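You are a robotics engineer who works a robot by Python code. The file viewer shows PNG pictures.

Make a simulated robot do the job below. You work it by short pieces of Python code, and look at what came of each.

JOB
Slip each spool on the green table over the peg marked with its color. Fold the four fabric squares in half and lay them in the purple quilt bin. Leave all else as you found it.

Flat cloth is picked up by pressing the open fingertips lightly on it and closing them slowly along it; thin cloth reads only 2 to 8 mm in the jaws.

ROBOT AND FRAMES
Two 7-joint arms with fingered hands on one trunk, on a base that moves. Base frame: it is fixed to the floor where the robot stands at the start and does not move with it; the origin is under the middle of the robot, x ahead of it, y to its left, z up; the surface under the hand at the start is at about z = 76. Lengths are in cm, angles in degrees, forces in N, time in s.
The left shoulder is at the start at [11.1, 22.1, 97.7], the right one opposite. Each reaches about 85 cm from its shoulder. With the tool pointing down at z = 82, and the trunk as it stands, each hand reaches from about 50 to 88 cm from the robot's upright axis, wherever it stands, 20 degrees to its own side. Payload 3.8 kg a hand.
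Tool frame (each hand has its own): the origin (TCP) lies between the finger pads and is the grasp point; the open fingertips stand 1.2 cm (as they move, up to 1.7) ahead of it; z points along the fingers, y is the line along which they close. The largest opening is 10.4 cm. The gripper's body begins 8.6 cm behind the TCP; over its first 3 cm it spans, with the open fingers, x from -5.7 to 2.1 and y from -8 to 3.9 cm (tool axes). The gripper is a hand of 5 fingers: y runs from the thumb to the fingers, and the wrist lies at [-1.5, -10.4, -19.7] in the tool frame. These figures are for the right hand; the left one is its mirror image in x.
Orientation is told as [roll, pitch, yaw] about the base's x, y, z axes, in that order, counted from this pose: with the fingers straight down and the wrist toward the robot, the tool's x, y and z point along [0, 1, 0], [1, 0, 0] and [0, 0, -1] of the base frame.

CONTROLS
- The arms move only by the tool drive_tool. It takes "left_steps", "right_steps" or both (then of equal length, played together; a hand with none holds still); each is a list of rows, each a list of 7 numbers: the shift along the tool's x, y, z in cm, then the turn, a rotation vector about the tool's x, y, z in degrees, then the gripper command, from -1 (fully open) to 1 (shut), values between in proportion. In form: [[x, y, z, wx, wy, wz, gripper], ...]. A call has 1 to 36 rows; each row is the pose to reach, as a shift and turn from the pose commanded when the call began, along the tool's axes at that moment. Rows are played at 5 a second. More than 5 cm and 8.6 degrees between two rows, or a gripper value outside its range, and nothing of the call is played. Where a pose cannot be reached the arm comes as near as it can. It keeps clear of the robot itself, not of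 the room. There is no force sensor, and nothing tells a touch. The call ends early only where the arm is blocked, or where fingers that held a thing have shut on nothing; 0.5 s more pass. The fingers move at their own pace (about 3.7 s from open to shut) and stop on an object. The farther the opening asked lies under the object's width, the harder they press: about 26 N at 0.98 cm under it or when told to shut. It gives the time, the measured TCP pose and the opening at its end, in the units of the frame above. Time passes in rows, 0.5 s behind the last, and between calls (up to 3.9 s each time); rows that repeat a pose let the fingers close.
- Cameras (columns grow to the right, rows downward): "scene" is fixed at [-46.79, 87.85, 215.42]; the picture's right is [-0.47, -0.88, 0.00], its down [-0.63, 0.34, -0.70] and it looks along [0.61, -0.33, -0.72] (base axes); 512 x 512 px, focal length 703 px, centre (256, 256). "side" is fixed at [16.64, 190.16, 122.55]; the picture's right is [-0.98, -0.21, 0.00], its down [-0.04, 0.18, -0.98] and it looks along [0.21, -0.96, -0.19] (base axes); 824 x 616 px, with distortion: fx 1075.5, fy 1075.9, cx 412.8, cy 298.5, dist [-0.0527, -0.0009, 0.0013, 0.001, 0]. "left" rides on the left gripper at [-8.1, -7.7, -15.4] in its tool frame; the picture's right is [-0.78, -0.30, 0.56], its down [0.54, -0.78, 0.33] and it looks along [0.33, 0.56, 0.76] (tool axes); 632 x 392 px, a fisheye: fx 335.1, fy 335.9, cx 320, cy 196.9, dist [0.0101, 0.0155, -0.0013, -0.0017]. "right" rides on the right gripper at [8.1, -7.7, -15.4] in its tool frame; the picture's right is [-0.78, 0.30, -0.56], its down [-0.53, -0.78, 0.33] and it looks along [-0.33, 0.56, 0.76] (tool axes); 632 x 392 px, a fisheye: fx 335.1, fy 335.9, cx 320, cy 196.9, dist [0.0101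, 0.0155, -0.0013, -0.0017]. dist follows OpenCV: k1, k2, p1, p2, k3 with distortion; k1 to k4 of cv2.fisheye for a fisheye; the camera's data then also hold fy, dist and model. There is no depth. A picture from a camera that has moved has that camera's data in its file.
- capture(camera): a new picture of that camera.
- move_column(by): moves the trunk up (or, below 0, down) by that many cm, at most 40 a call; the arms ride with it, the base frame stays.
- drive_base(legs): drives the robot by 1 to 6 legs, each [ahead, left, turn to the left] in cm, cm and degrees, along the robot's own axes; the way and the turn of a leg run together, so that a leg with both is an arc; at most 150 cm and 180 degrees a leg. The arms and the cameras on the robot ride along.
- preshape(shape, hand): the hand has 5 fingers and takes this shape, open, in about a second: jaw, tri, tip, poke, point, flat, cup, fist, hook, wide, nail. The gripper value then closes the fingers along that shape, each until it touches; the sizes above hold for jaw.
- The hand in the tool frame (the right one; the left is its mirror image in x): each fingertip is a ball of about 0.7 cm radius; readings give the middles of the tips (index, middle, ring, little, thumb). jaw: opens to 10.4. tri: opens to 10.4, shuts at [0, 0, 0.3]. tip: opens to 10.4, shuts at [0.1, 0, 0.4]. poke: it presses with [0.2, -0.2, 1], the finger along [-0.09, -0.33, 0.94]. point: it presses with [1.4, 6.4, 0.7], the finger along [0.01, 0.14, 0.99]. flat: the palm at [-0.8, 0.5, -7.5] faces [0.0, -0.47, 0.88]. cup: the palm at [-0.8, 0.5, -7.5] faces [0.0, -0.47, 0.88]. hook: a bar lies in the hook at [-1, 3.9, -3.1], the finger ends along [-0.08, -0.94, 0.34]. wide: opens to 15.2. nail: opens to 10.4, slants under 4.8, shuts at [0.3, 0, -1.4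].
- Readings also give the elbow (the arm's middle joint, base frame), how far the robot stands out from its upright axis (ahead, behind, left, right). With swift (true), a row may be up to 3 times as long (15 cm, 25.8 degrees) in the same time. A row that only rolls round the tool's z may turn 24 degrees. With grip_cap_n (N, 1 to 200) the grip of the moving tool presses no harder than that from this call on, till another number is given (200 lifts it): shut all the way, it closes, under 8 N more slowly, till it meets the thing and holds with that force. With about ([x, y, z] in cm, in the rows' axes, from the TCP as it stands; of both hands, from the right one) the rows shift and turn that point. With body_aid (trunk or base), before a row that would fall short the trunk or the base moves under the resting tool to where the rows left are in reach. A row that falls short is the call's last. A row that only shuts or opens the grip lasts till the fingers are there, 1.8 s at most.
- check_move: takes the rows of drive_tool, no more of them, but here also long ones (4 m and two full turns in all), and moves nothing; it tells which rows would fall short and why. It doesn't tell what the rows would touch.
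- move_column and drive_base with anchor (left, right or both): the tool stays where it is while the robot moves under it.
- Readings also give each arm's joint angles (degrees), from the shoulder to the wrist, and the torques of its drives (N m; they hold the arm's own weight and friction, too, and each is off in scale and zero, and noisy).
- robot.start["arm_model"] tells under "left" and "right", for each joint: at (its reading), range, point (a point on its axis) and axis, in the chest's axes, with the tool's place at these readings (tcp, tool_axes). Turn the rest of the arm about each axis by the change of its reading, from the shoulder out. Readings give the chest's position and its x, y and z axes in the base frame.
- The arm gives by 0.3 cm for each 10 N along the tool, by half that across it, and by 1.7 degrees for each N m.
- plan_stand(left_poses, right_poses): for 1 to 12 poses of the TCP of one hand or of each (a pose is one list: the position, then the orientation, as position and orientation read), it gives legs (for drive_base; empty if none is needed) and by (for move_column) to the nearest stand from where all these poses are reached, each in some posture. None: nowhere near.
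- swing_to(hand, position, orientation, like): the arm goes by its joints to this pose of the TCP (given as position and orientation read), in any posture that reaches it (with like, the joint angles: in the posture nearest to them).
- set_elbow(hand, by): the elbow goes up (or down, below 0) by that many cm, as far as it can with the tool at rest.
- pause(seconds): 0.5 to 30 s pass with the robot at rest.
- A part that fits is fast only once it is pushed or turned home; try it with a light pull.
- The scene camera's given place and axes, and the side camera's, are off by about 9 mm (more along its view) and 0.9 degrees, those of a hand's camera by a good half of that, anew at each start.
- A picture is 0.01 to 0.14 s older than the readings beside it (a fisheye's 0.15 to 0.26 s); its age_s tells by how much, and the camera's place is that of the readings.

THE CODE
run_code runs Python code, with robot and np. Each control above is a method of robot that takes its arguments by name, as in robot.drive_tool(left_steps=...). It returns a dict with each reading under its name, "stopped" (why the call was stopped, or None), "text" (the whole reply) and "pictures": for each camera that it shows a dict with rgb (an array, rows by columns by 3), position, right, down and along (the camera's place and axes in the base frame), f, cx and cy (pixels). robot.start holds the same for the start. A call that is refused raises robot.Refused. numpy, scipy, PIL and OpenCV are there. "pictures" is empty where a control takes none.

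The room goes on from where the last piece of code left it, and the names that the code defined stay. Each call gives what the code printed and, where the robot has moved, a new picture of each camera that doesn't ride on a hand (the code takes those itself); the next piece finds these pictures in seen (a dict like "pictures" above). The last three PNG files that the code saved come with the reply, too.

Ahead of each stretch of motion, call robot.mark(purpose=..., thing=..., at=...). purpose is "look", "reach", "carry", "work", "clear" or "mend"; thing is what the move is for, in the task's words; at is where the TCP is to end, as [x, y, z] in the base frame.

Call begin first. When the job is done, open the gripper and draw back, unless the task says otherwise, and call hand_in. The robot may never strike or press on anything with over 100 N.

Request:
begin()

```text
The code runs in /workdir/runs/start0.
time_s: 0.0
left_position: [37.19, 46.46, 97.92]
left_orientation: [-0.2, 0.4, -0.4]
left_grip_width: 10.37
left_shape: jaw
left_fingertips: [[-0.61, 5.82, 0.2], [1.14, 5.89, 0.4], [2.8, 6.01, -0.08], [4.38, 5.63, -1.89], [-0.01, -5.9, 0.31]]
left_joint angles: [-41.5, 68.2, 108.6, 119.7, 98.4, -97.0, 8.8]
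left_joint torques: [2.41, 4.24, 4.33, -1.23, -0.05, 0.86, 0.06]
left_elbow: [3.39, 50.3, 94.68]
right_position: [59.44, 5.21, 96.1]
right_orientation: [-0.4, 0.2, -0.2]
right_grip_width: 10.37
right_shape: jaw
right_fingertips: [[0.65, 5.78, 0.37], [-1.07, 5.94, 0.4], [-2.81, 5.91, 0.02], [-4.3, 5.75, -1.91], [-0.01, -5.88, 0.19]]
right_joint angles: [119.5, 11.1, -69.5, 86.0, 60.6, -101.3, 66.9]
right_joint torques: [17.21, 2.42, 8.16, -2.58, -0.93, 0.25, -0.03]
right_elbow: [39.78, -25.01, 103.0]
trunk travel left (down, up): [-8.1, 37.6]
robot x, y, heading: [-0.13, 0.14, 0.1]
stands out: [67.0, 33.0, 56.0, 32.0]
chest position: [7.42, 0.01, 99.1]
chest axes: [[0.9336, -0.0001, -0.3583], [0.0, 1.0, -0.0001], [0.3583, 0.0001, 0.9336]]
at 0 s; pictures: scene, side
```

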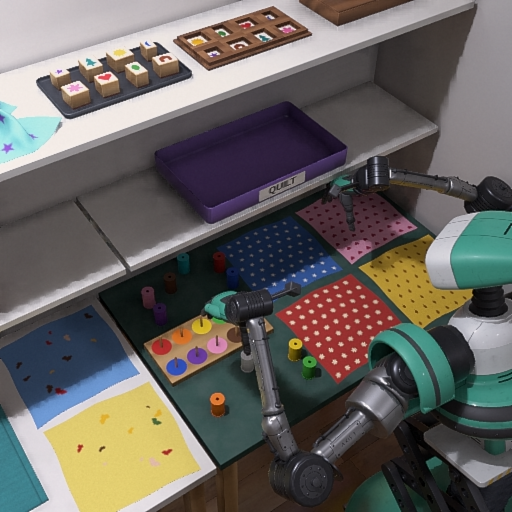

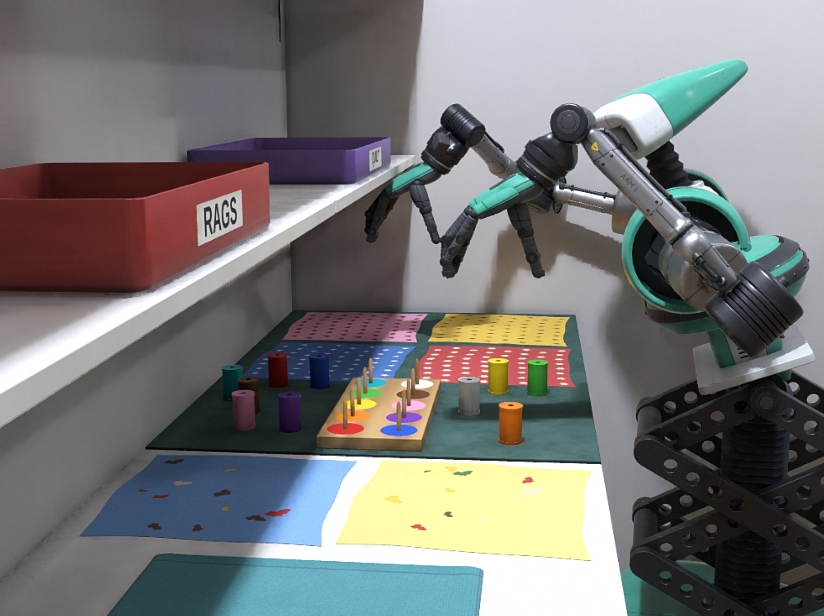

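```python
import cv2, json
from PIL import Image
print(robot.start.keys())
P0 = robot.start['pictures']
for k,v in P0.items():
    print(k, {a:(b if a!='rgb' else b.shape) for a,b in v.items()})
print(robot.start['arm_model'])
L0=robot.capture(camera='left'); R0=robot.capture(camera='right')
print(L0.keys())
for r in (L0,R0):
    for k,v in r['pictures'].items():
        print(k, {a:(b if a!='rgb' else b.shape) for a,b in v.items()})
def save(im,name,s=1,crop=None):
    im=np.asarray(im)
    if crop is not None:
        x0,y0,x1,y1=crop; im=im[y0:y1,x0:x1]
    if s!=1: im=cv2.resize(im,None,fx=s,fy=s,interpolation=cv2.INTER_CUBIC)
    Image.fromarray(im.astype(np.uint8)).save(name)
save(L0['pictures']['left']['rgb'],'l0.png',2)
save(R0['pictures']['right']['rgb'],'r0.png',2)
save(P0['scene']['rgb'],'s0.png',3,(80,80,512,480))
```

```text
dict_keys(['stopped', 'text', 'time_s', 'left_position', 'left_orientation', 'left_grip_width', 'left_shape', 'left_fingertips', 'left_joint angles', 'left_joint torques', 'left_elbow', 'right_position', 'right_orientation', 'right_grip_width', 'right_shape', 'right_fingertips', 'right_joint angles', 'right_joint torques', 'right_elbow', 'trunk travel left (down, up)', 'robot x, y, heading', 'stands out', 'chest position', 'chest axes', 'pictures', 'arm_model'])
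scene {'position': array([-46.79,  87.85, 215.42]), 'right': array([-0.4728, -0.8812,  0.    ]), 'down': array([-0.6331,  0.3397, -0.6956]), 'along': array([ 0.6129, -0.3289, -0.7184]), 'f': 703.4, 'cx': 256.0, 'cy': 256.0, 'age_s': 0.097, 'rgb': (512, 512, 3)}
right {'position': array([ 51.81,  13.45, 111.48]), 'right': array([ 0.2953, -0.7733,  0.561 ]), 'down': array([-0.7804, -0.534 , -0.3253]), 'along': array([ 0.551 , -0.3418, -0.7612]), 'f': 335.1, 'cx': 320.0, 'cy': 196.9, 'fy': 335.9, 'dist': array([ 0.0101,  0.0155, -0.0013, -0.0017]), 'model': 'fisheye', 'age_s': 0.224, 'rgb': (392, 632, 3)}
left {'position': array([ 29.5 ,  38.43, 113.4 ]), 'right': array([-0.3066, -0.7756, -0.5517]), 'down': array([-0.7751,  0.5399, -0.3283]), 'along': array([ 0.5525,  0.3269, -0.7667]), 'f': 335.1, 'cx': 320.0, 'cy': 196.9, 'fy': 335.9, 'dist': array([ 0.0101,  0.0155, -0.0013, -0.0017]), 'model': 'fisheye', 'age_s': 0.19, 'rgb': (392, 632, 3)}
side {'position': array([ 16.64, 190.16, 122.55]), 'right': array([-0.9777, -0.2098,  0.    ]), 'down': array([-0.0394,  0.1838, -0.9822]), 'along': array([ 0.2061, -0.9603, -0.188 ]), 'f': 1075.5, 'cx': 412.8, 'cy': 298.5, 'fy': 1075.9, 'dist': array([-0.0527, -0.0009,  0.0013,  0.001 ,  0.    ]), 'model': 'radial', 'age_s': 0.108, 'rgb': (616, 824, 3)}
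{'left': {'at': [-41.51, 68.25, 108.64, 119.69, 98.39, -97.05, 8.8], 'range': [[-66.0, 170.0], [-23.0, 147.0], [-147.0, 147.0], [2.0, 144.0], [-164.0, 164.0], [-115.0, 115.0], [-172.0, 172.0]], 'point': [[3.96, 15.19, 0.02], [3.96, 22.1, 0.02], [1.81, 30.23, -2.41], [-2.19, 50.26, -5.51], [2.09, 51.53, 4.44], [11.46, 48.07, 24.38], [16.1, 48.04, 21.44]], 'axis': [[0.0, -1.0, -0.0001], [0.7491, 0.0001, -0.6625], [0.2456, -0.9288, 0.2775], [0.9064, 0.1185, -0.4054], [-0.4202, 0.1551, -0.8941], [-0.0896, -0.9876, -0.1292], [-0.8446, 0.0066, 0.5353]], 'slides': [False, False, False, False, False, False, False], 'tcp': [28.17, 46.44, 9.6], 'tool_axes': [[0.0078, 1.0, 0.0], [0.9358, -0.0073, 0.3524], [0.3524, -0.0028, -0.9358]]}, 'right': {'at': [119.52, 11.12, -69.54, 86.03, 60.62, -101.3, 66.89], 'range': [[-66.0, 170.0], [-23.0, 147.0], [-147.0, 147.0], [2.0, 144.0], [-164.0, 164.0], [-115.0, 115.0], [-172.0, 172.0]], 'point': [[3.96, -15.22, 0.01], [3.96, -22.12, 0.01], [11.44, -23.81, 4.25], [28.85, -25.04, 15.3], [31.83, -16.31, 21.12], [32.81, 3.85, 30.62], [37.47, 3.81, 27.69]], 'axis': [[0.0, -1.0, -0.0001], [0.493, 0.0001, -0.87], [0.8537, -0.1928, 0.4837], [-0.5205, -0.3432, 0.7819], [0.044, 0.9037, 0.4259], [0.4877, -0.3915, 0.7803], [0.8464, -0.007, -0.5325]], 'slides': [False, False, False, False, False, False, False], 'tcp': [49.59, 5.19, 15.89], 'tool_axes': [[0.0054, 1.0, -0.0047], [0.9347, -0.0033, 0.3555], [0.3555, -0.0063, -0.9347]]}}
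dict_keys(['stopped', 'text', 'taken', 'pictures'])
left {'position': array([ 29.5 ,  38.43, 113.4 ]), 'right': array([-0.3066, -0.7756, -0.5517]), 'down': array([-0.7751,  0.5399, -0.3283]), 'along': array([ 0.5525,  0.3269, -0.7667]), 'f': 335.1, 'cx': 320.0, 'cy': 196.9, 'fy': 335.9, 'dist': array([ 0.0101,  0.0155, -0.0013, -0.0017]), 'model': 'fisheye', 'age_s': 0.19, 'rgb': (392, 632, 3)}
right {'position': array([ 51.81,  13.45, 111.48]), 'right': array([ 0.2953, -0.7733,  0.561 ]), 'down': array([-0.7804, -0.534 , -0.3253]), 'along': array([ 0.551 , -0.3418, -0.7612]), 'f': 335.1, 'cx': 320.0, 'cy': 196.9, 'fy': 335.9, 'dist': array([ 0.0101,  0.0155, -0.0013, -0.0017]), 'model': 'fisheye', 'age_s': 0.224, 'rgb': (392, 632, 3)}
at 0 s; pictures: l0.png, r0.png, s0.png
```

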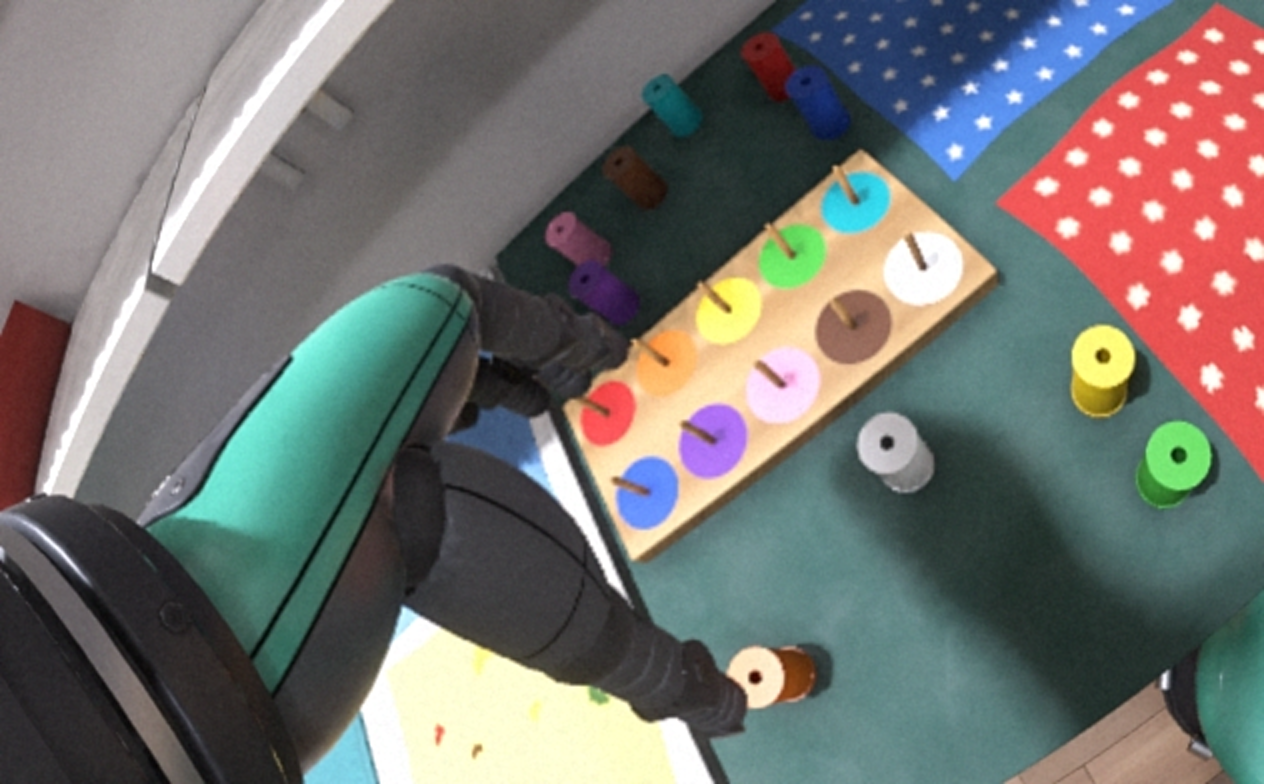

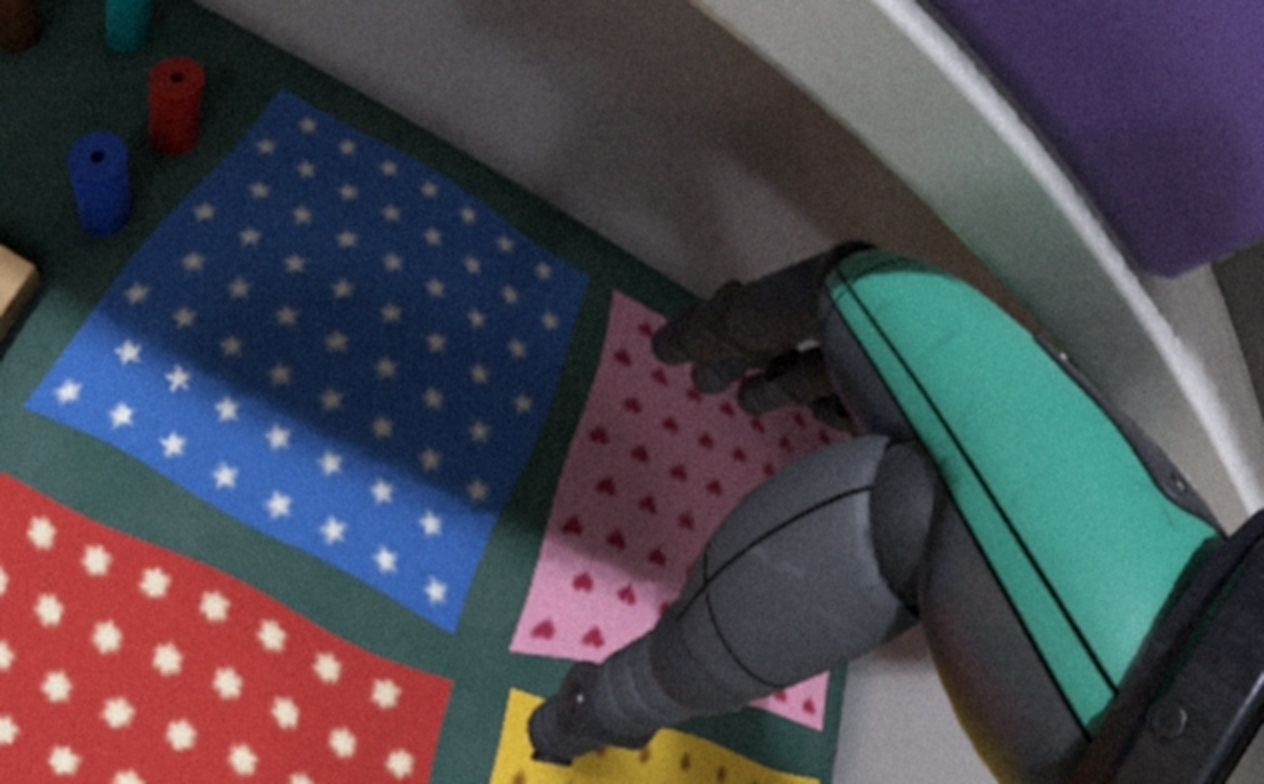

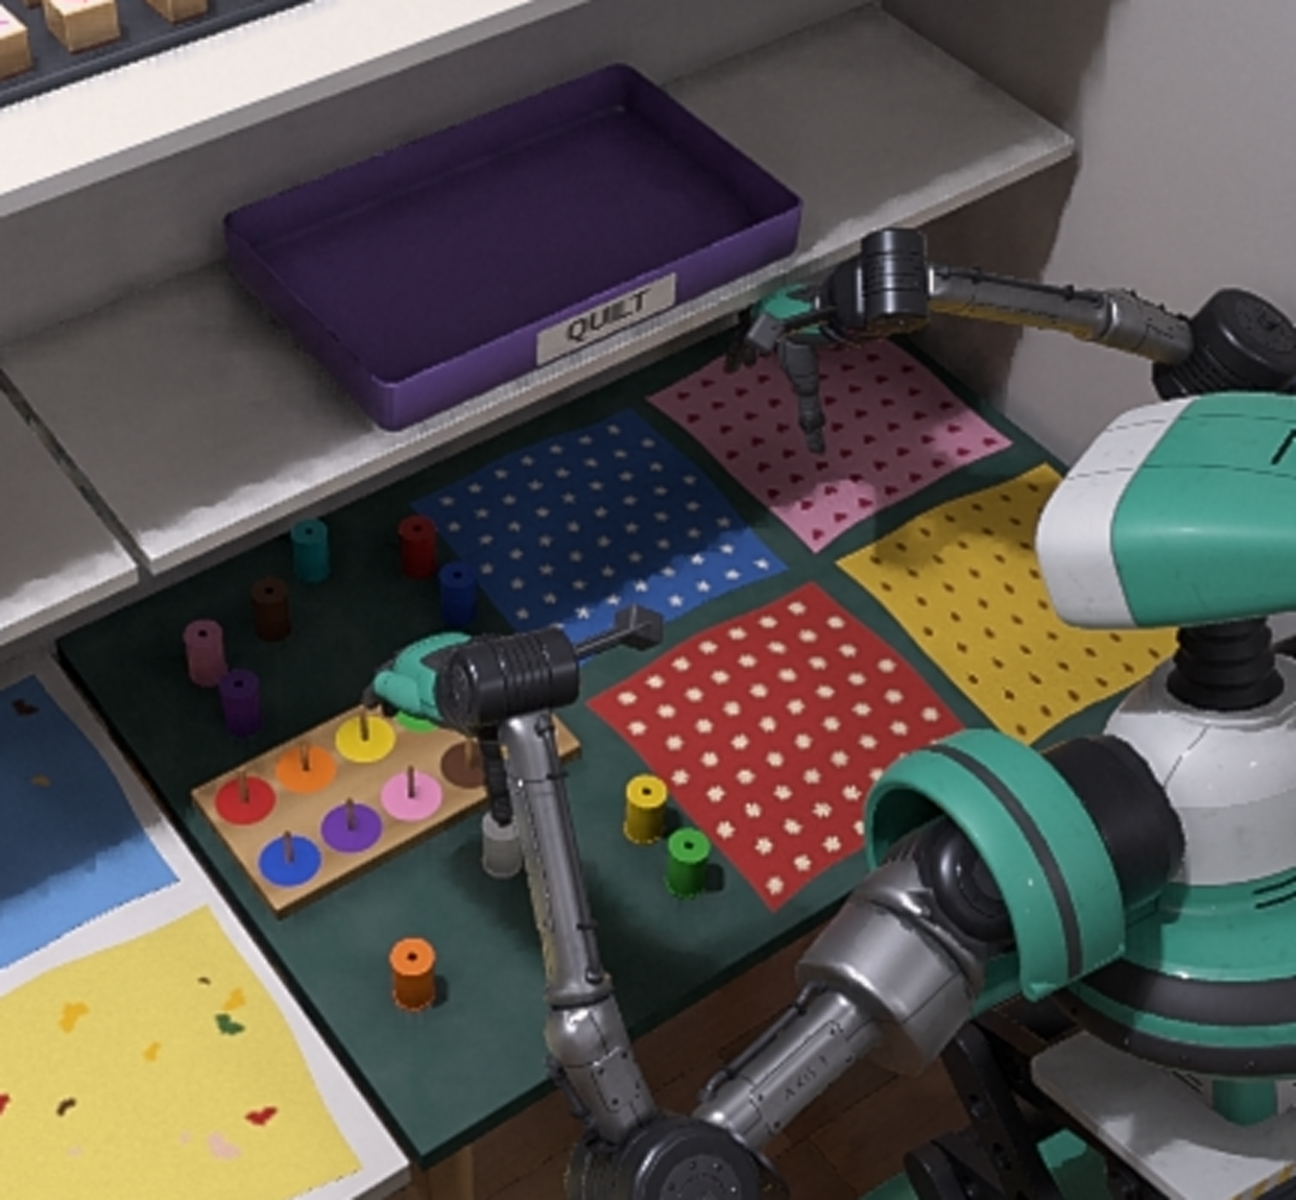

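```python
from scipy.spatial.transform import Rotation as Rot
from scipy.optimize import least_squares
def camR(c): return np.array([c['right'],c['down'],c['along']])
def project(c,X):
    X=np.atleast_2d(np.asarray(X,float))
    p=(X-c['position'])@camR(c).T
    fy=c.get('fy',c['f']); m=c.get('model',None)
    if m=='fisheye':
        r=np.hypot(p[:,0],p[:,1]); th=np.arctan2(r,p[:,2]); k=c['dist']
        td=th*(1+k[0]*th**2+k[1]*th**4+k[2]*th**6+k[3]*th**8)
        s=td/np.maximum(r,1e-9); x=p[:,0]*s; y=p[:,1]*s
    else:
        x=p[:,0]/p[:,2]; y=p[:,1]/p[:,2]
        if m=='radial':
            k1,k2,p1,p2,k3=c['dist']; r2=x*x+y*y
            d=1+k1*r2+k2*r2**2+k3*r2**3
            x,y=x*d+2*p1*x*y+p2*(r2+2*x*x), y*d+p1*(r2+2*y*y)+2*p2*x*y
    return np.stack([c['f']*x+c['cx'],fy*y+c['cy']],1)
def rays(c,uv):
    uv=np.atleast_2d(np.asarray(uv,float)); fy=c.get('fy',c['f']); m=c.get('model',None)
    x=(uv[:,0]-c['cx'])/c['f']; y=(uv[:,1]-c['cy'])/fy
    if m=='fisheye':
        td=np.hypot(x,y); th=td.copy(); k=c['dist']
        for _ in range(20): th=td/(1+k[0]*th**2+k[1]*th**4+k[2]*th**6+k[3]*th**8)
        s=np.sin(th)/np.maximum(td,1e-9); d=np.stack([x*s,y*s,np.cos(th)],1)
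    else:
        if m=='radial':
            k1,k2,p1,p2,k3=c['dist']; x0,y0=x.copy(),y.copy()
            for _ in range(20):
                r2=x*x+y*y; dd=1+k1*r2+k2*r2**2+k3*r2**3
                x,y=(x0-2*p1*x*y-p2*(r2+2*x*x))/dd,(y0-p1*(r2+2*y*y)-2*p2*x*y)/dd
        d=np.stack([x,y,np.ones_like(x)],1); d/=np.linalg.norm(d,axis=1)[:,None]
    return d@camR(c)
def onz(c,uv,z):
    d=rays(c,uv); t=(z-c['position'][2])/d[:,2]
    return c['position']+d*t[:,None]
def tri(obs):
    A=np.zeros((3,3)); b=np.zeros(3)
    for c,uv in obs:
        d=rays(c,uv)[0]; M=np.eye(3)-np.outer(d,d); A+=M; b+=M@c['position']
    X=np.linalg.solve(A,b)
    return X,[np.round(project(c,X)[0]-uv,1) for c,uv in obs]
def cap(cam,n=4):
    ims=[];
    for i in range(n):
        p=robot.capture(camera=cam)['pictures'][cam]; ims.append(p['rgb'].astype(float))
    p=dict(p); p['rgb']=np.mean(ims,0); return p
def grid(im,name,crop,s,step=10,gamma=1.0,pts=None):
    x0,y0,x1,y1=crop
    a=np.asarray(im,float)[y0:y1,x0:x1]
    a=255*(np.clip(a,0,255)/255)**gamma
    a=np.clip(cv2.resize(a,None,fx=s,fy=s,interpolation=cv2.INTER_CUBIC),0,255).astype(np.uint8).copy()
    if step:
        for x in range((x0//step+1)*step,x1,step):
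            X=int((x-x0+.5)*s); cv2.line(a,(X,0),(X,8),(255,255,0),1)
            if (x//step)%2==0: cv2.putText(a,str(x),(X-14,22),0,0.45,(255,255,0),1)
        for y in range((y0//step+1)*step,y1,step):
            Y=int((y-y0+.5)*s); cv2.line(a,(0,Y),(8,Y),(255,255,0),1)
            if (y//step)%2==0: cv2.putText(a,str(y),(10,Y+4),0,0.45,(255,255,0),1)
    if pts is not None:
        for u,v in pts:
            if np.isfinite(u) and np.isfinite(v) and abs(u)<1e4 and abs(v)<1e4:
                cv2.circle(a,(int((u-x0+.5)*s),int((v-y0+.5)*s)),2,(255,0,255),-1)
    if name: Image.fromarray(a).save(name)
    return a
C={k:cap(k,6) for k in ('scene','side','left','right')}
grid(C['side']['rgb'],'a.png',(200,330,580,470),4,gamma=0.7)
grid(C['left']['rgb'],'b.png',(230,0,632,392),3,gamma=0.7)
grid(C['scene']['rgb'],'c.png',(120,230,340,440),6,gamma=0.7)
```

```text
at 0 s; pictures: a.png, b.png, c.png
```

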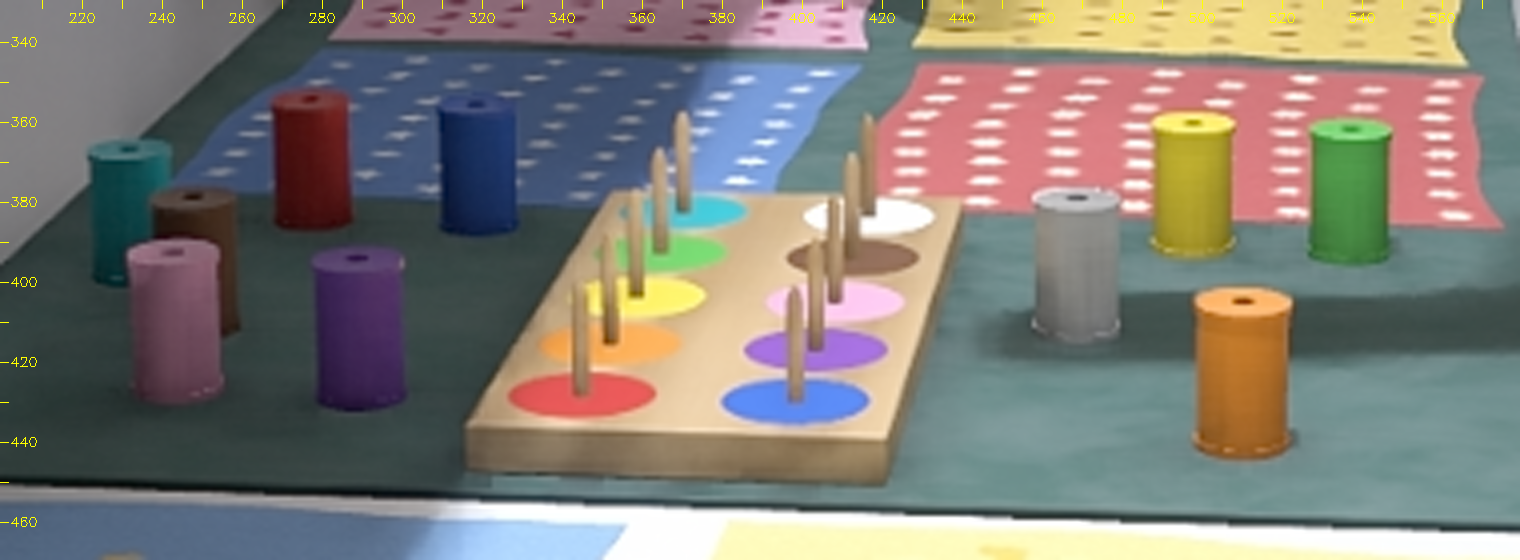

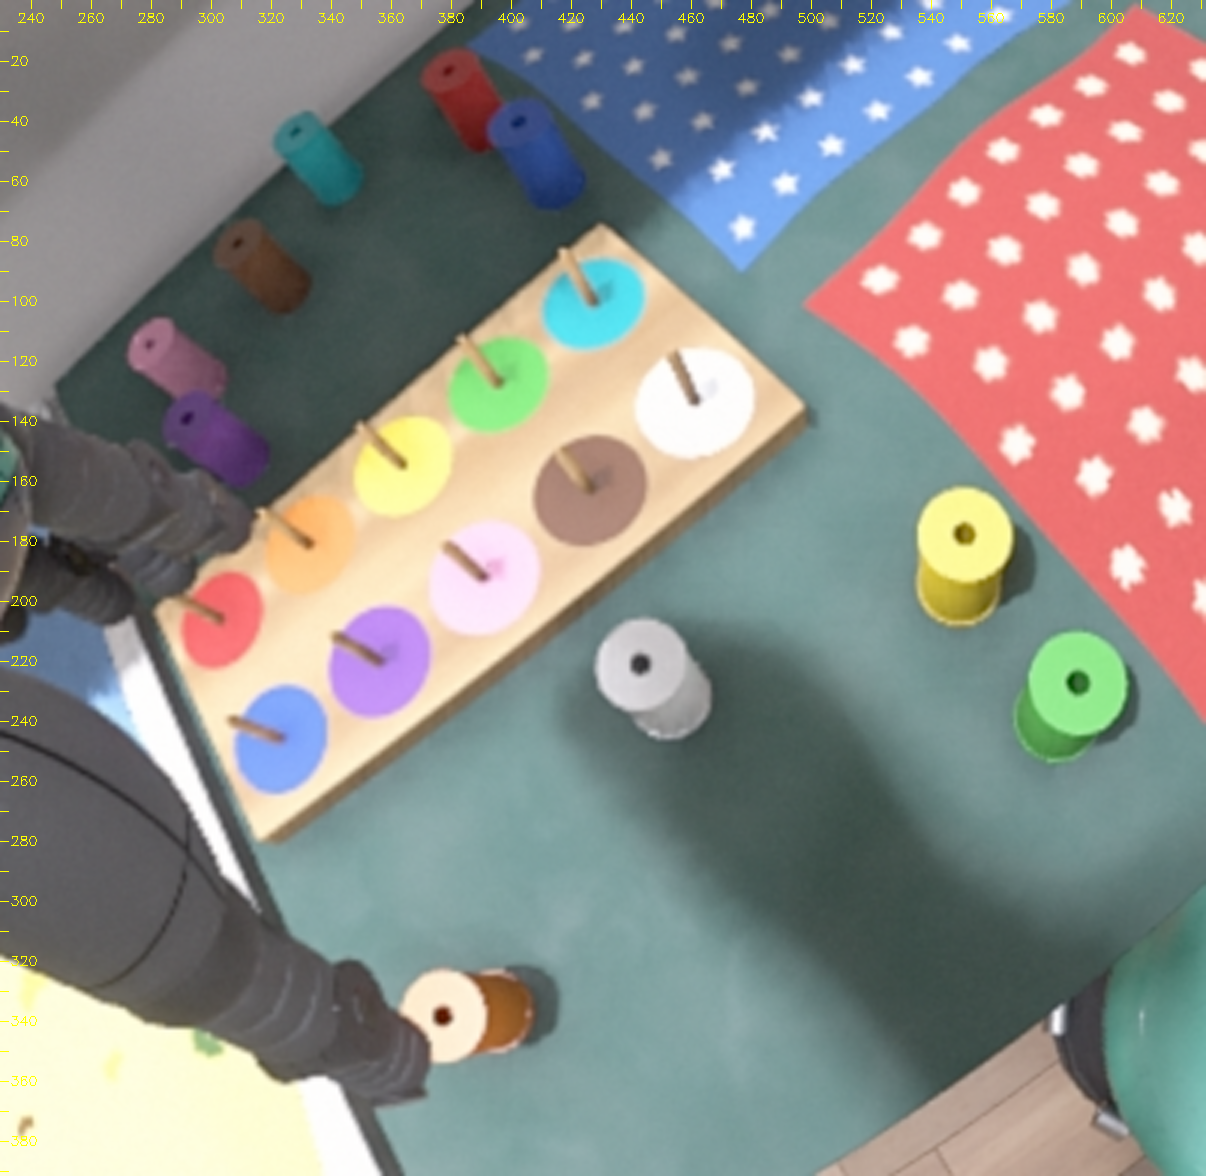

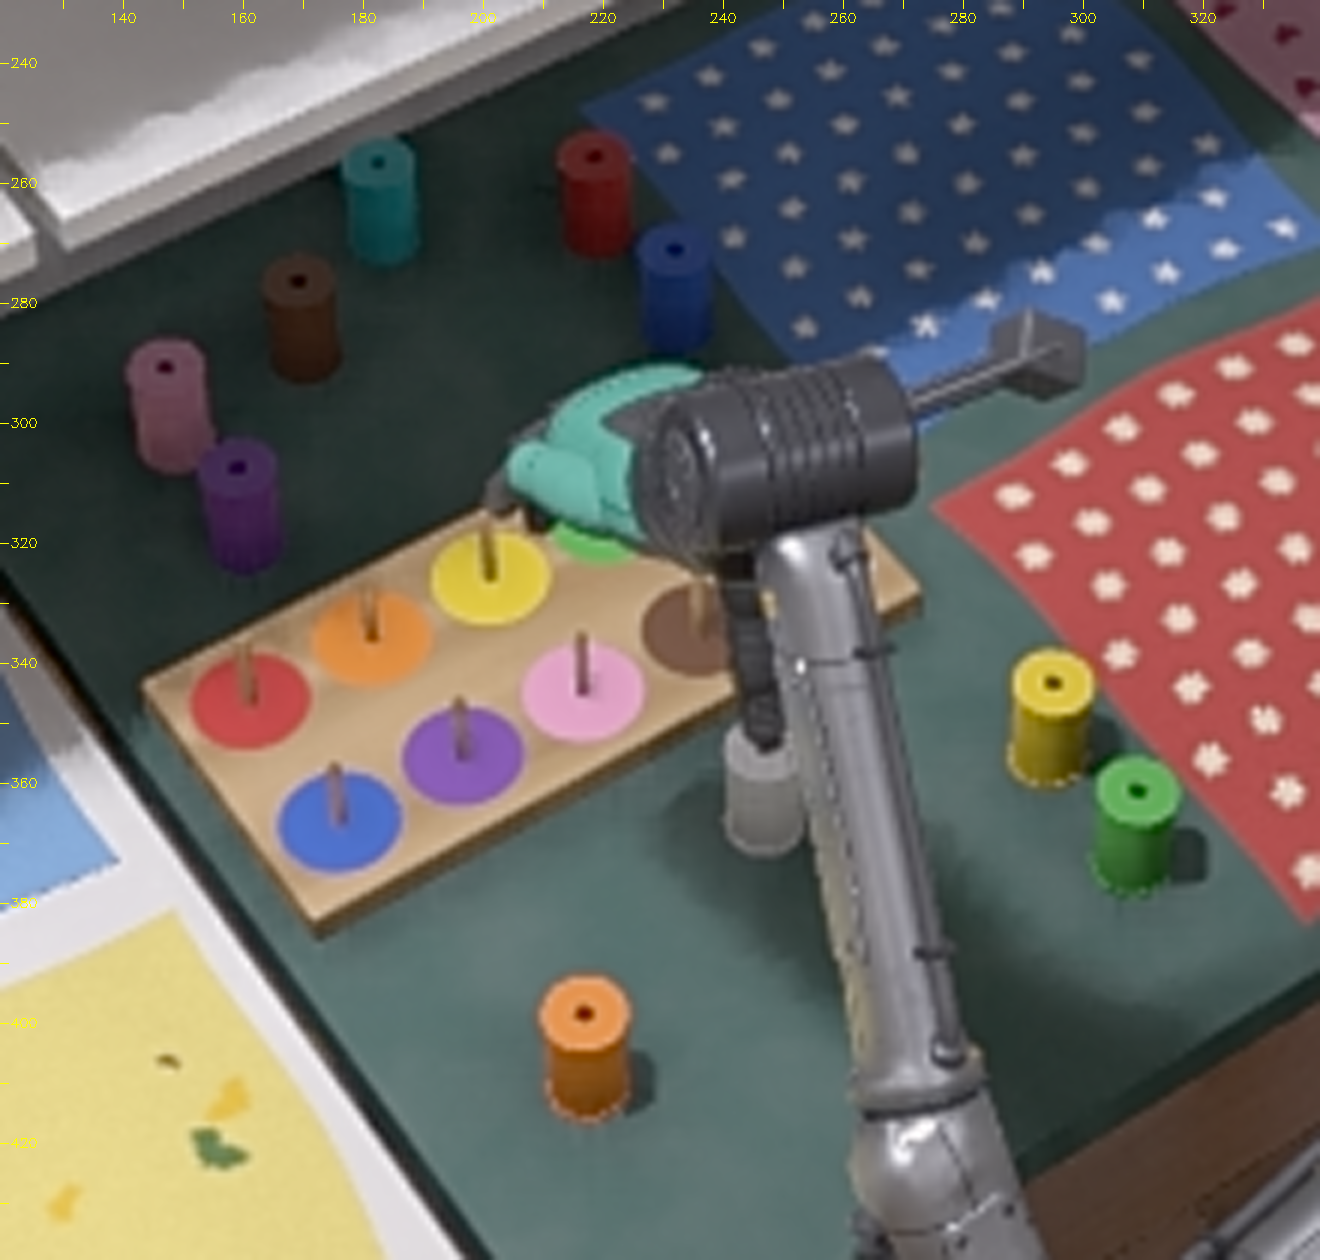

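```python
def px(crop0,s,d): return {k:np.array([crop0[0]+v[0]/s-.5,crop0[1]+v[1]/s-.5]) for k,v in d.items()}
O={}
O['side']=px((200,330),4,dict(s_teal=(129,148),s_brown=(193,196),s_pink=(174,252),s_purple=(357,258),s_red=(311,99),s_blue=(477,104),s_white=(1076,197),s_yellow=(1193,123),s_green=(1350,128),s_orange=(1243,301),
 d_red=(582,395),d_orange=(611,343),d_yellow=(636,296),d_green=(661,253),d_teal=(684,212),d_blue=(796,401),d_purple=(816,349),d_pink=(835,301),d_brown=(853,257),d_white=(869,216),
 t_red=(580,281),t_orange=(609,231),t_yellow=(634,187),t_green=(659,147),t_teal=(682,111),t_blue=(795,286),t_purple=(815,236),t_pink=(834,194),t_brown=(852,152),t_white=(868,114),
 b_fl=(467,425),b_nl=(890,439),b_nr=(963,198),b_fr=(612,192)))
O['left']=px((230,0),3,dict(s_teal=(296,131),s_brown=(237,243),s_pink=(150,344),s_purple=(186,418),s_red=(448,71),s_blue=(518,122),s_white=(640,663),s_yellow=(964,533),s_green=(1078,682),s_orange=(442,1016),
 d_red=(222,619),d_orange=(310,543),d_yellow=(403,465),d_green=(498,383),d_teal=(594,302),d_blue=(281,738),d_purple=(380,661),d_pink=(484,577),d_brown=(590,489),d_white=(695,402),
 t_red=(172,597),t_orange=(259,512),t_yellow=(361,425),t_green=(462,338),t_teal=(564,252),t_blue=(232,720),t_purple=(336,636),t_pink=(447,545),t_brown=(562,450),t_white=(674,355),
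 b_fl=(153,607),b_nl=(260,842),b_nr=(806,405),b_fr=(601,224),red_fl=(803,303),red_fr=(1137,3),blue_nl=(741,272),blue_fl=(468,45)))
O['scene']=px((120,230),6,dict(s_teal=(378,162),s_brown=(298,281),s_pink=(166,367),s_purple=(237,467),s_red=(595,156),s_blue=(675,249),s_yellow=(1053,683),s_green=(1137,791),s_orange=(584,1013),
 d_red=(250,700),d_orange=(372,636),d_yellow=(490,577),d_blue=(340,821),d_purple=(463,756),d_pink=(583,691),b_fl=(141,686),b_nl=(317,921),b_nr=(922,588),red_fl=(930,508),blue_fl=(580,107),red_nl=(1307,925)))
for k in O['left']:
    ob=[(C[c],O[c][k]) for c in O if k in O[c]]
    if len(ob)>1:
        X,e=tri(ob); print(k,X.round(2),e)
grid(C['right']['rgb'],'a.png',(0,0,440,392),3,gamma=0.6)
grid(C['scene']['rgb'],'b.png',(200,170,490,400),5,gamma=0.7)
grid(C['side']['rgb'],'c.png',(130,90,630,470),3,gamma=0.7)
```

```text
s_teal [76.72 42.02 81.58] [array([-1.8,  2.4]), array([-6.4,  6.1]), array([ 5.7, -3. ])]
s_brown [72.01 47.95 81.47] [array([-2.5,  3. ]), array([-6.2,  6.5]), array([ 5.7, -3.3])]
s_pink [70.25 54.78 81.28] [array([-3.4,  3.8]), array([-6. ,  6.4]), array([ 5.9, -3.3])]
s_purple [63.77 54.3  81.31] [array([-3.5,  3.9]), array([-6.3,  7.2]), array([ 5.8, -3.6])]
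s_red [72.21 33.72 81.9 ] [array([-0.9,  1.3]), array([-6.4,  6.1]), array([ 5.1, -2.7])]
s_blue [65.56 33.16 81.96] [array([-0.9,  1. ]), array([-6.6,  7.3]), array([ 5., -3.])]
s_white [40.89 40.56 81.88] [array([-2.9, -1.2]), array([2.6, 3.8])]
s_yellow [38.   30.75 82.11] [array([-3.1,  0.7]), array([-5.6, 14.7]), array([ 4.2, -4.3])]
s_green [32.12 30.46 82.02] [array([-3.9,  1.5]), array([-5.6, 16.2]), array([ 4.2, -4.6])]
s_orange [33.48 53.34 81.12] [array([-5.2,  5.9]), array([-7.8, 11. ]), array([ 5.4, -4. ])]
d_red [54.92 57.79 77.98] [array([-4.5,  4.7]), array([-6.5,  7.8]), array([ 6. , -3.8])]
d_orange [55.4  52.15 78.18] [array([-4. ,  3.8]), array([-6.7,  8.3]), array([ 5.9, -3.7])]
d_yellow [55.85 46.64 78.33] [array([-3. ,  3.1]), array([-6.9,  8.5]), array([ 5.7, -3.8])]
d_green [56.49 39.73 78.6 ] [array([-1.4, -1. ]), array([1.2, 1.6])]
d_teal [57.   34.25 78.7 ] [array([-1.3, -1. ]), array([1.2, 1.6])]
d_blue [47.81 57.01 77.97] [array([-4.8,  5.1]), array([-6.8,  8.7]), array([ 5.9, -3.9])]
d_purple [48.3  51.41 78.13] [array([-4.1,  4.3]), array([-7.1,  9.2]), array([ 5.8, -4.1])]
d_pink [48.79 45.84 78.35] [array([-3.5,  3.2]), array([-7.2,  9.7]), array([ 5.7, -4. ])]
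d_brown [49.4  38.97 78.69] [array([-2. , -1.2]), array([1.7, 2.4])]
d_white [49.92 33.57 78.78] [array([-1.9, -1.1]), array([1.7, 2.3])]
t_red [54.79 56.2  82.17] [array([-0.3, -0.2]), array([0.2, 0.3])]
t_orange [55.36 50.76 82.47] [array([-0.9, -0.7]), array([0.8, 1. ])]
t_yellow [55.92 45.16 82.52] [array([-0.6, -0.5]), array([0.6, 0.7])]
t_green [56.41 39.76 82.63] [array([-0.7, -0.5]), array([0.7, 0.8])]
t_teal [56.92 34.35 82.67] [array([-0.7, -0.6]), array([0.7, 0.9])]
t_blue [47.74 55.26 82.23] [array([-1.2, -0.7]), array([0.9, 1.3])]
t_purple [48.25 49.8  82.42] [array([-1. , -0.6]), array([0.8, 1.1])]
t_pink [48.78 44.4  82.49] [array([-1.1, -0.7]), array([1. , 1.3])]
t_brown [49.28 38.99 82.64] [array([-1. , -0.6]), array([1. , 1.3])]
t_white [49.8  33.66 82.76] [array([-1. , -0.6]), array([1. , 1.3])]
b_fl [57.91 61.32 77.85] [array([-5.1,  4.9]), array([-5.7,  8.4]), array([ 6. , -4.3])]
b_nl [44.1  59.73 77.74] [array([-5.2,  5.6]), array([-6.4,  8.7]), array([ 5.6, -3.9])]
b_nr [46.66 31.6  78.9 ] [array([-2.2,  0.5]), array([-6.2, 11.3]), array([ 4.6, -3.9])]
b_fr [60.56 31.65 78.6 ] [array([-1.1, -1. ]), array([1. , 1.3])]
red_fl [67.09 19.99 53.85] [array([-2.2,  0.2]), array([1.6, 0.1])]
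blue_fl [83.52 29.84 73.64] [array([-2.4,  6.6]), array([ 3.1, -3.9])]
at 0 s; pictures: a.png, b.png, c.png
```

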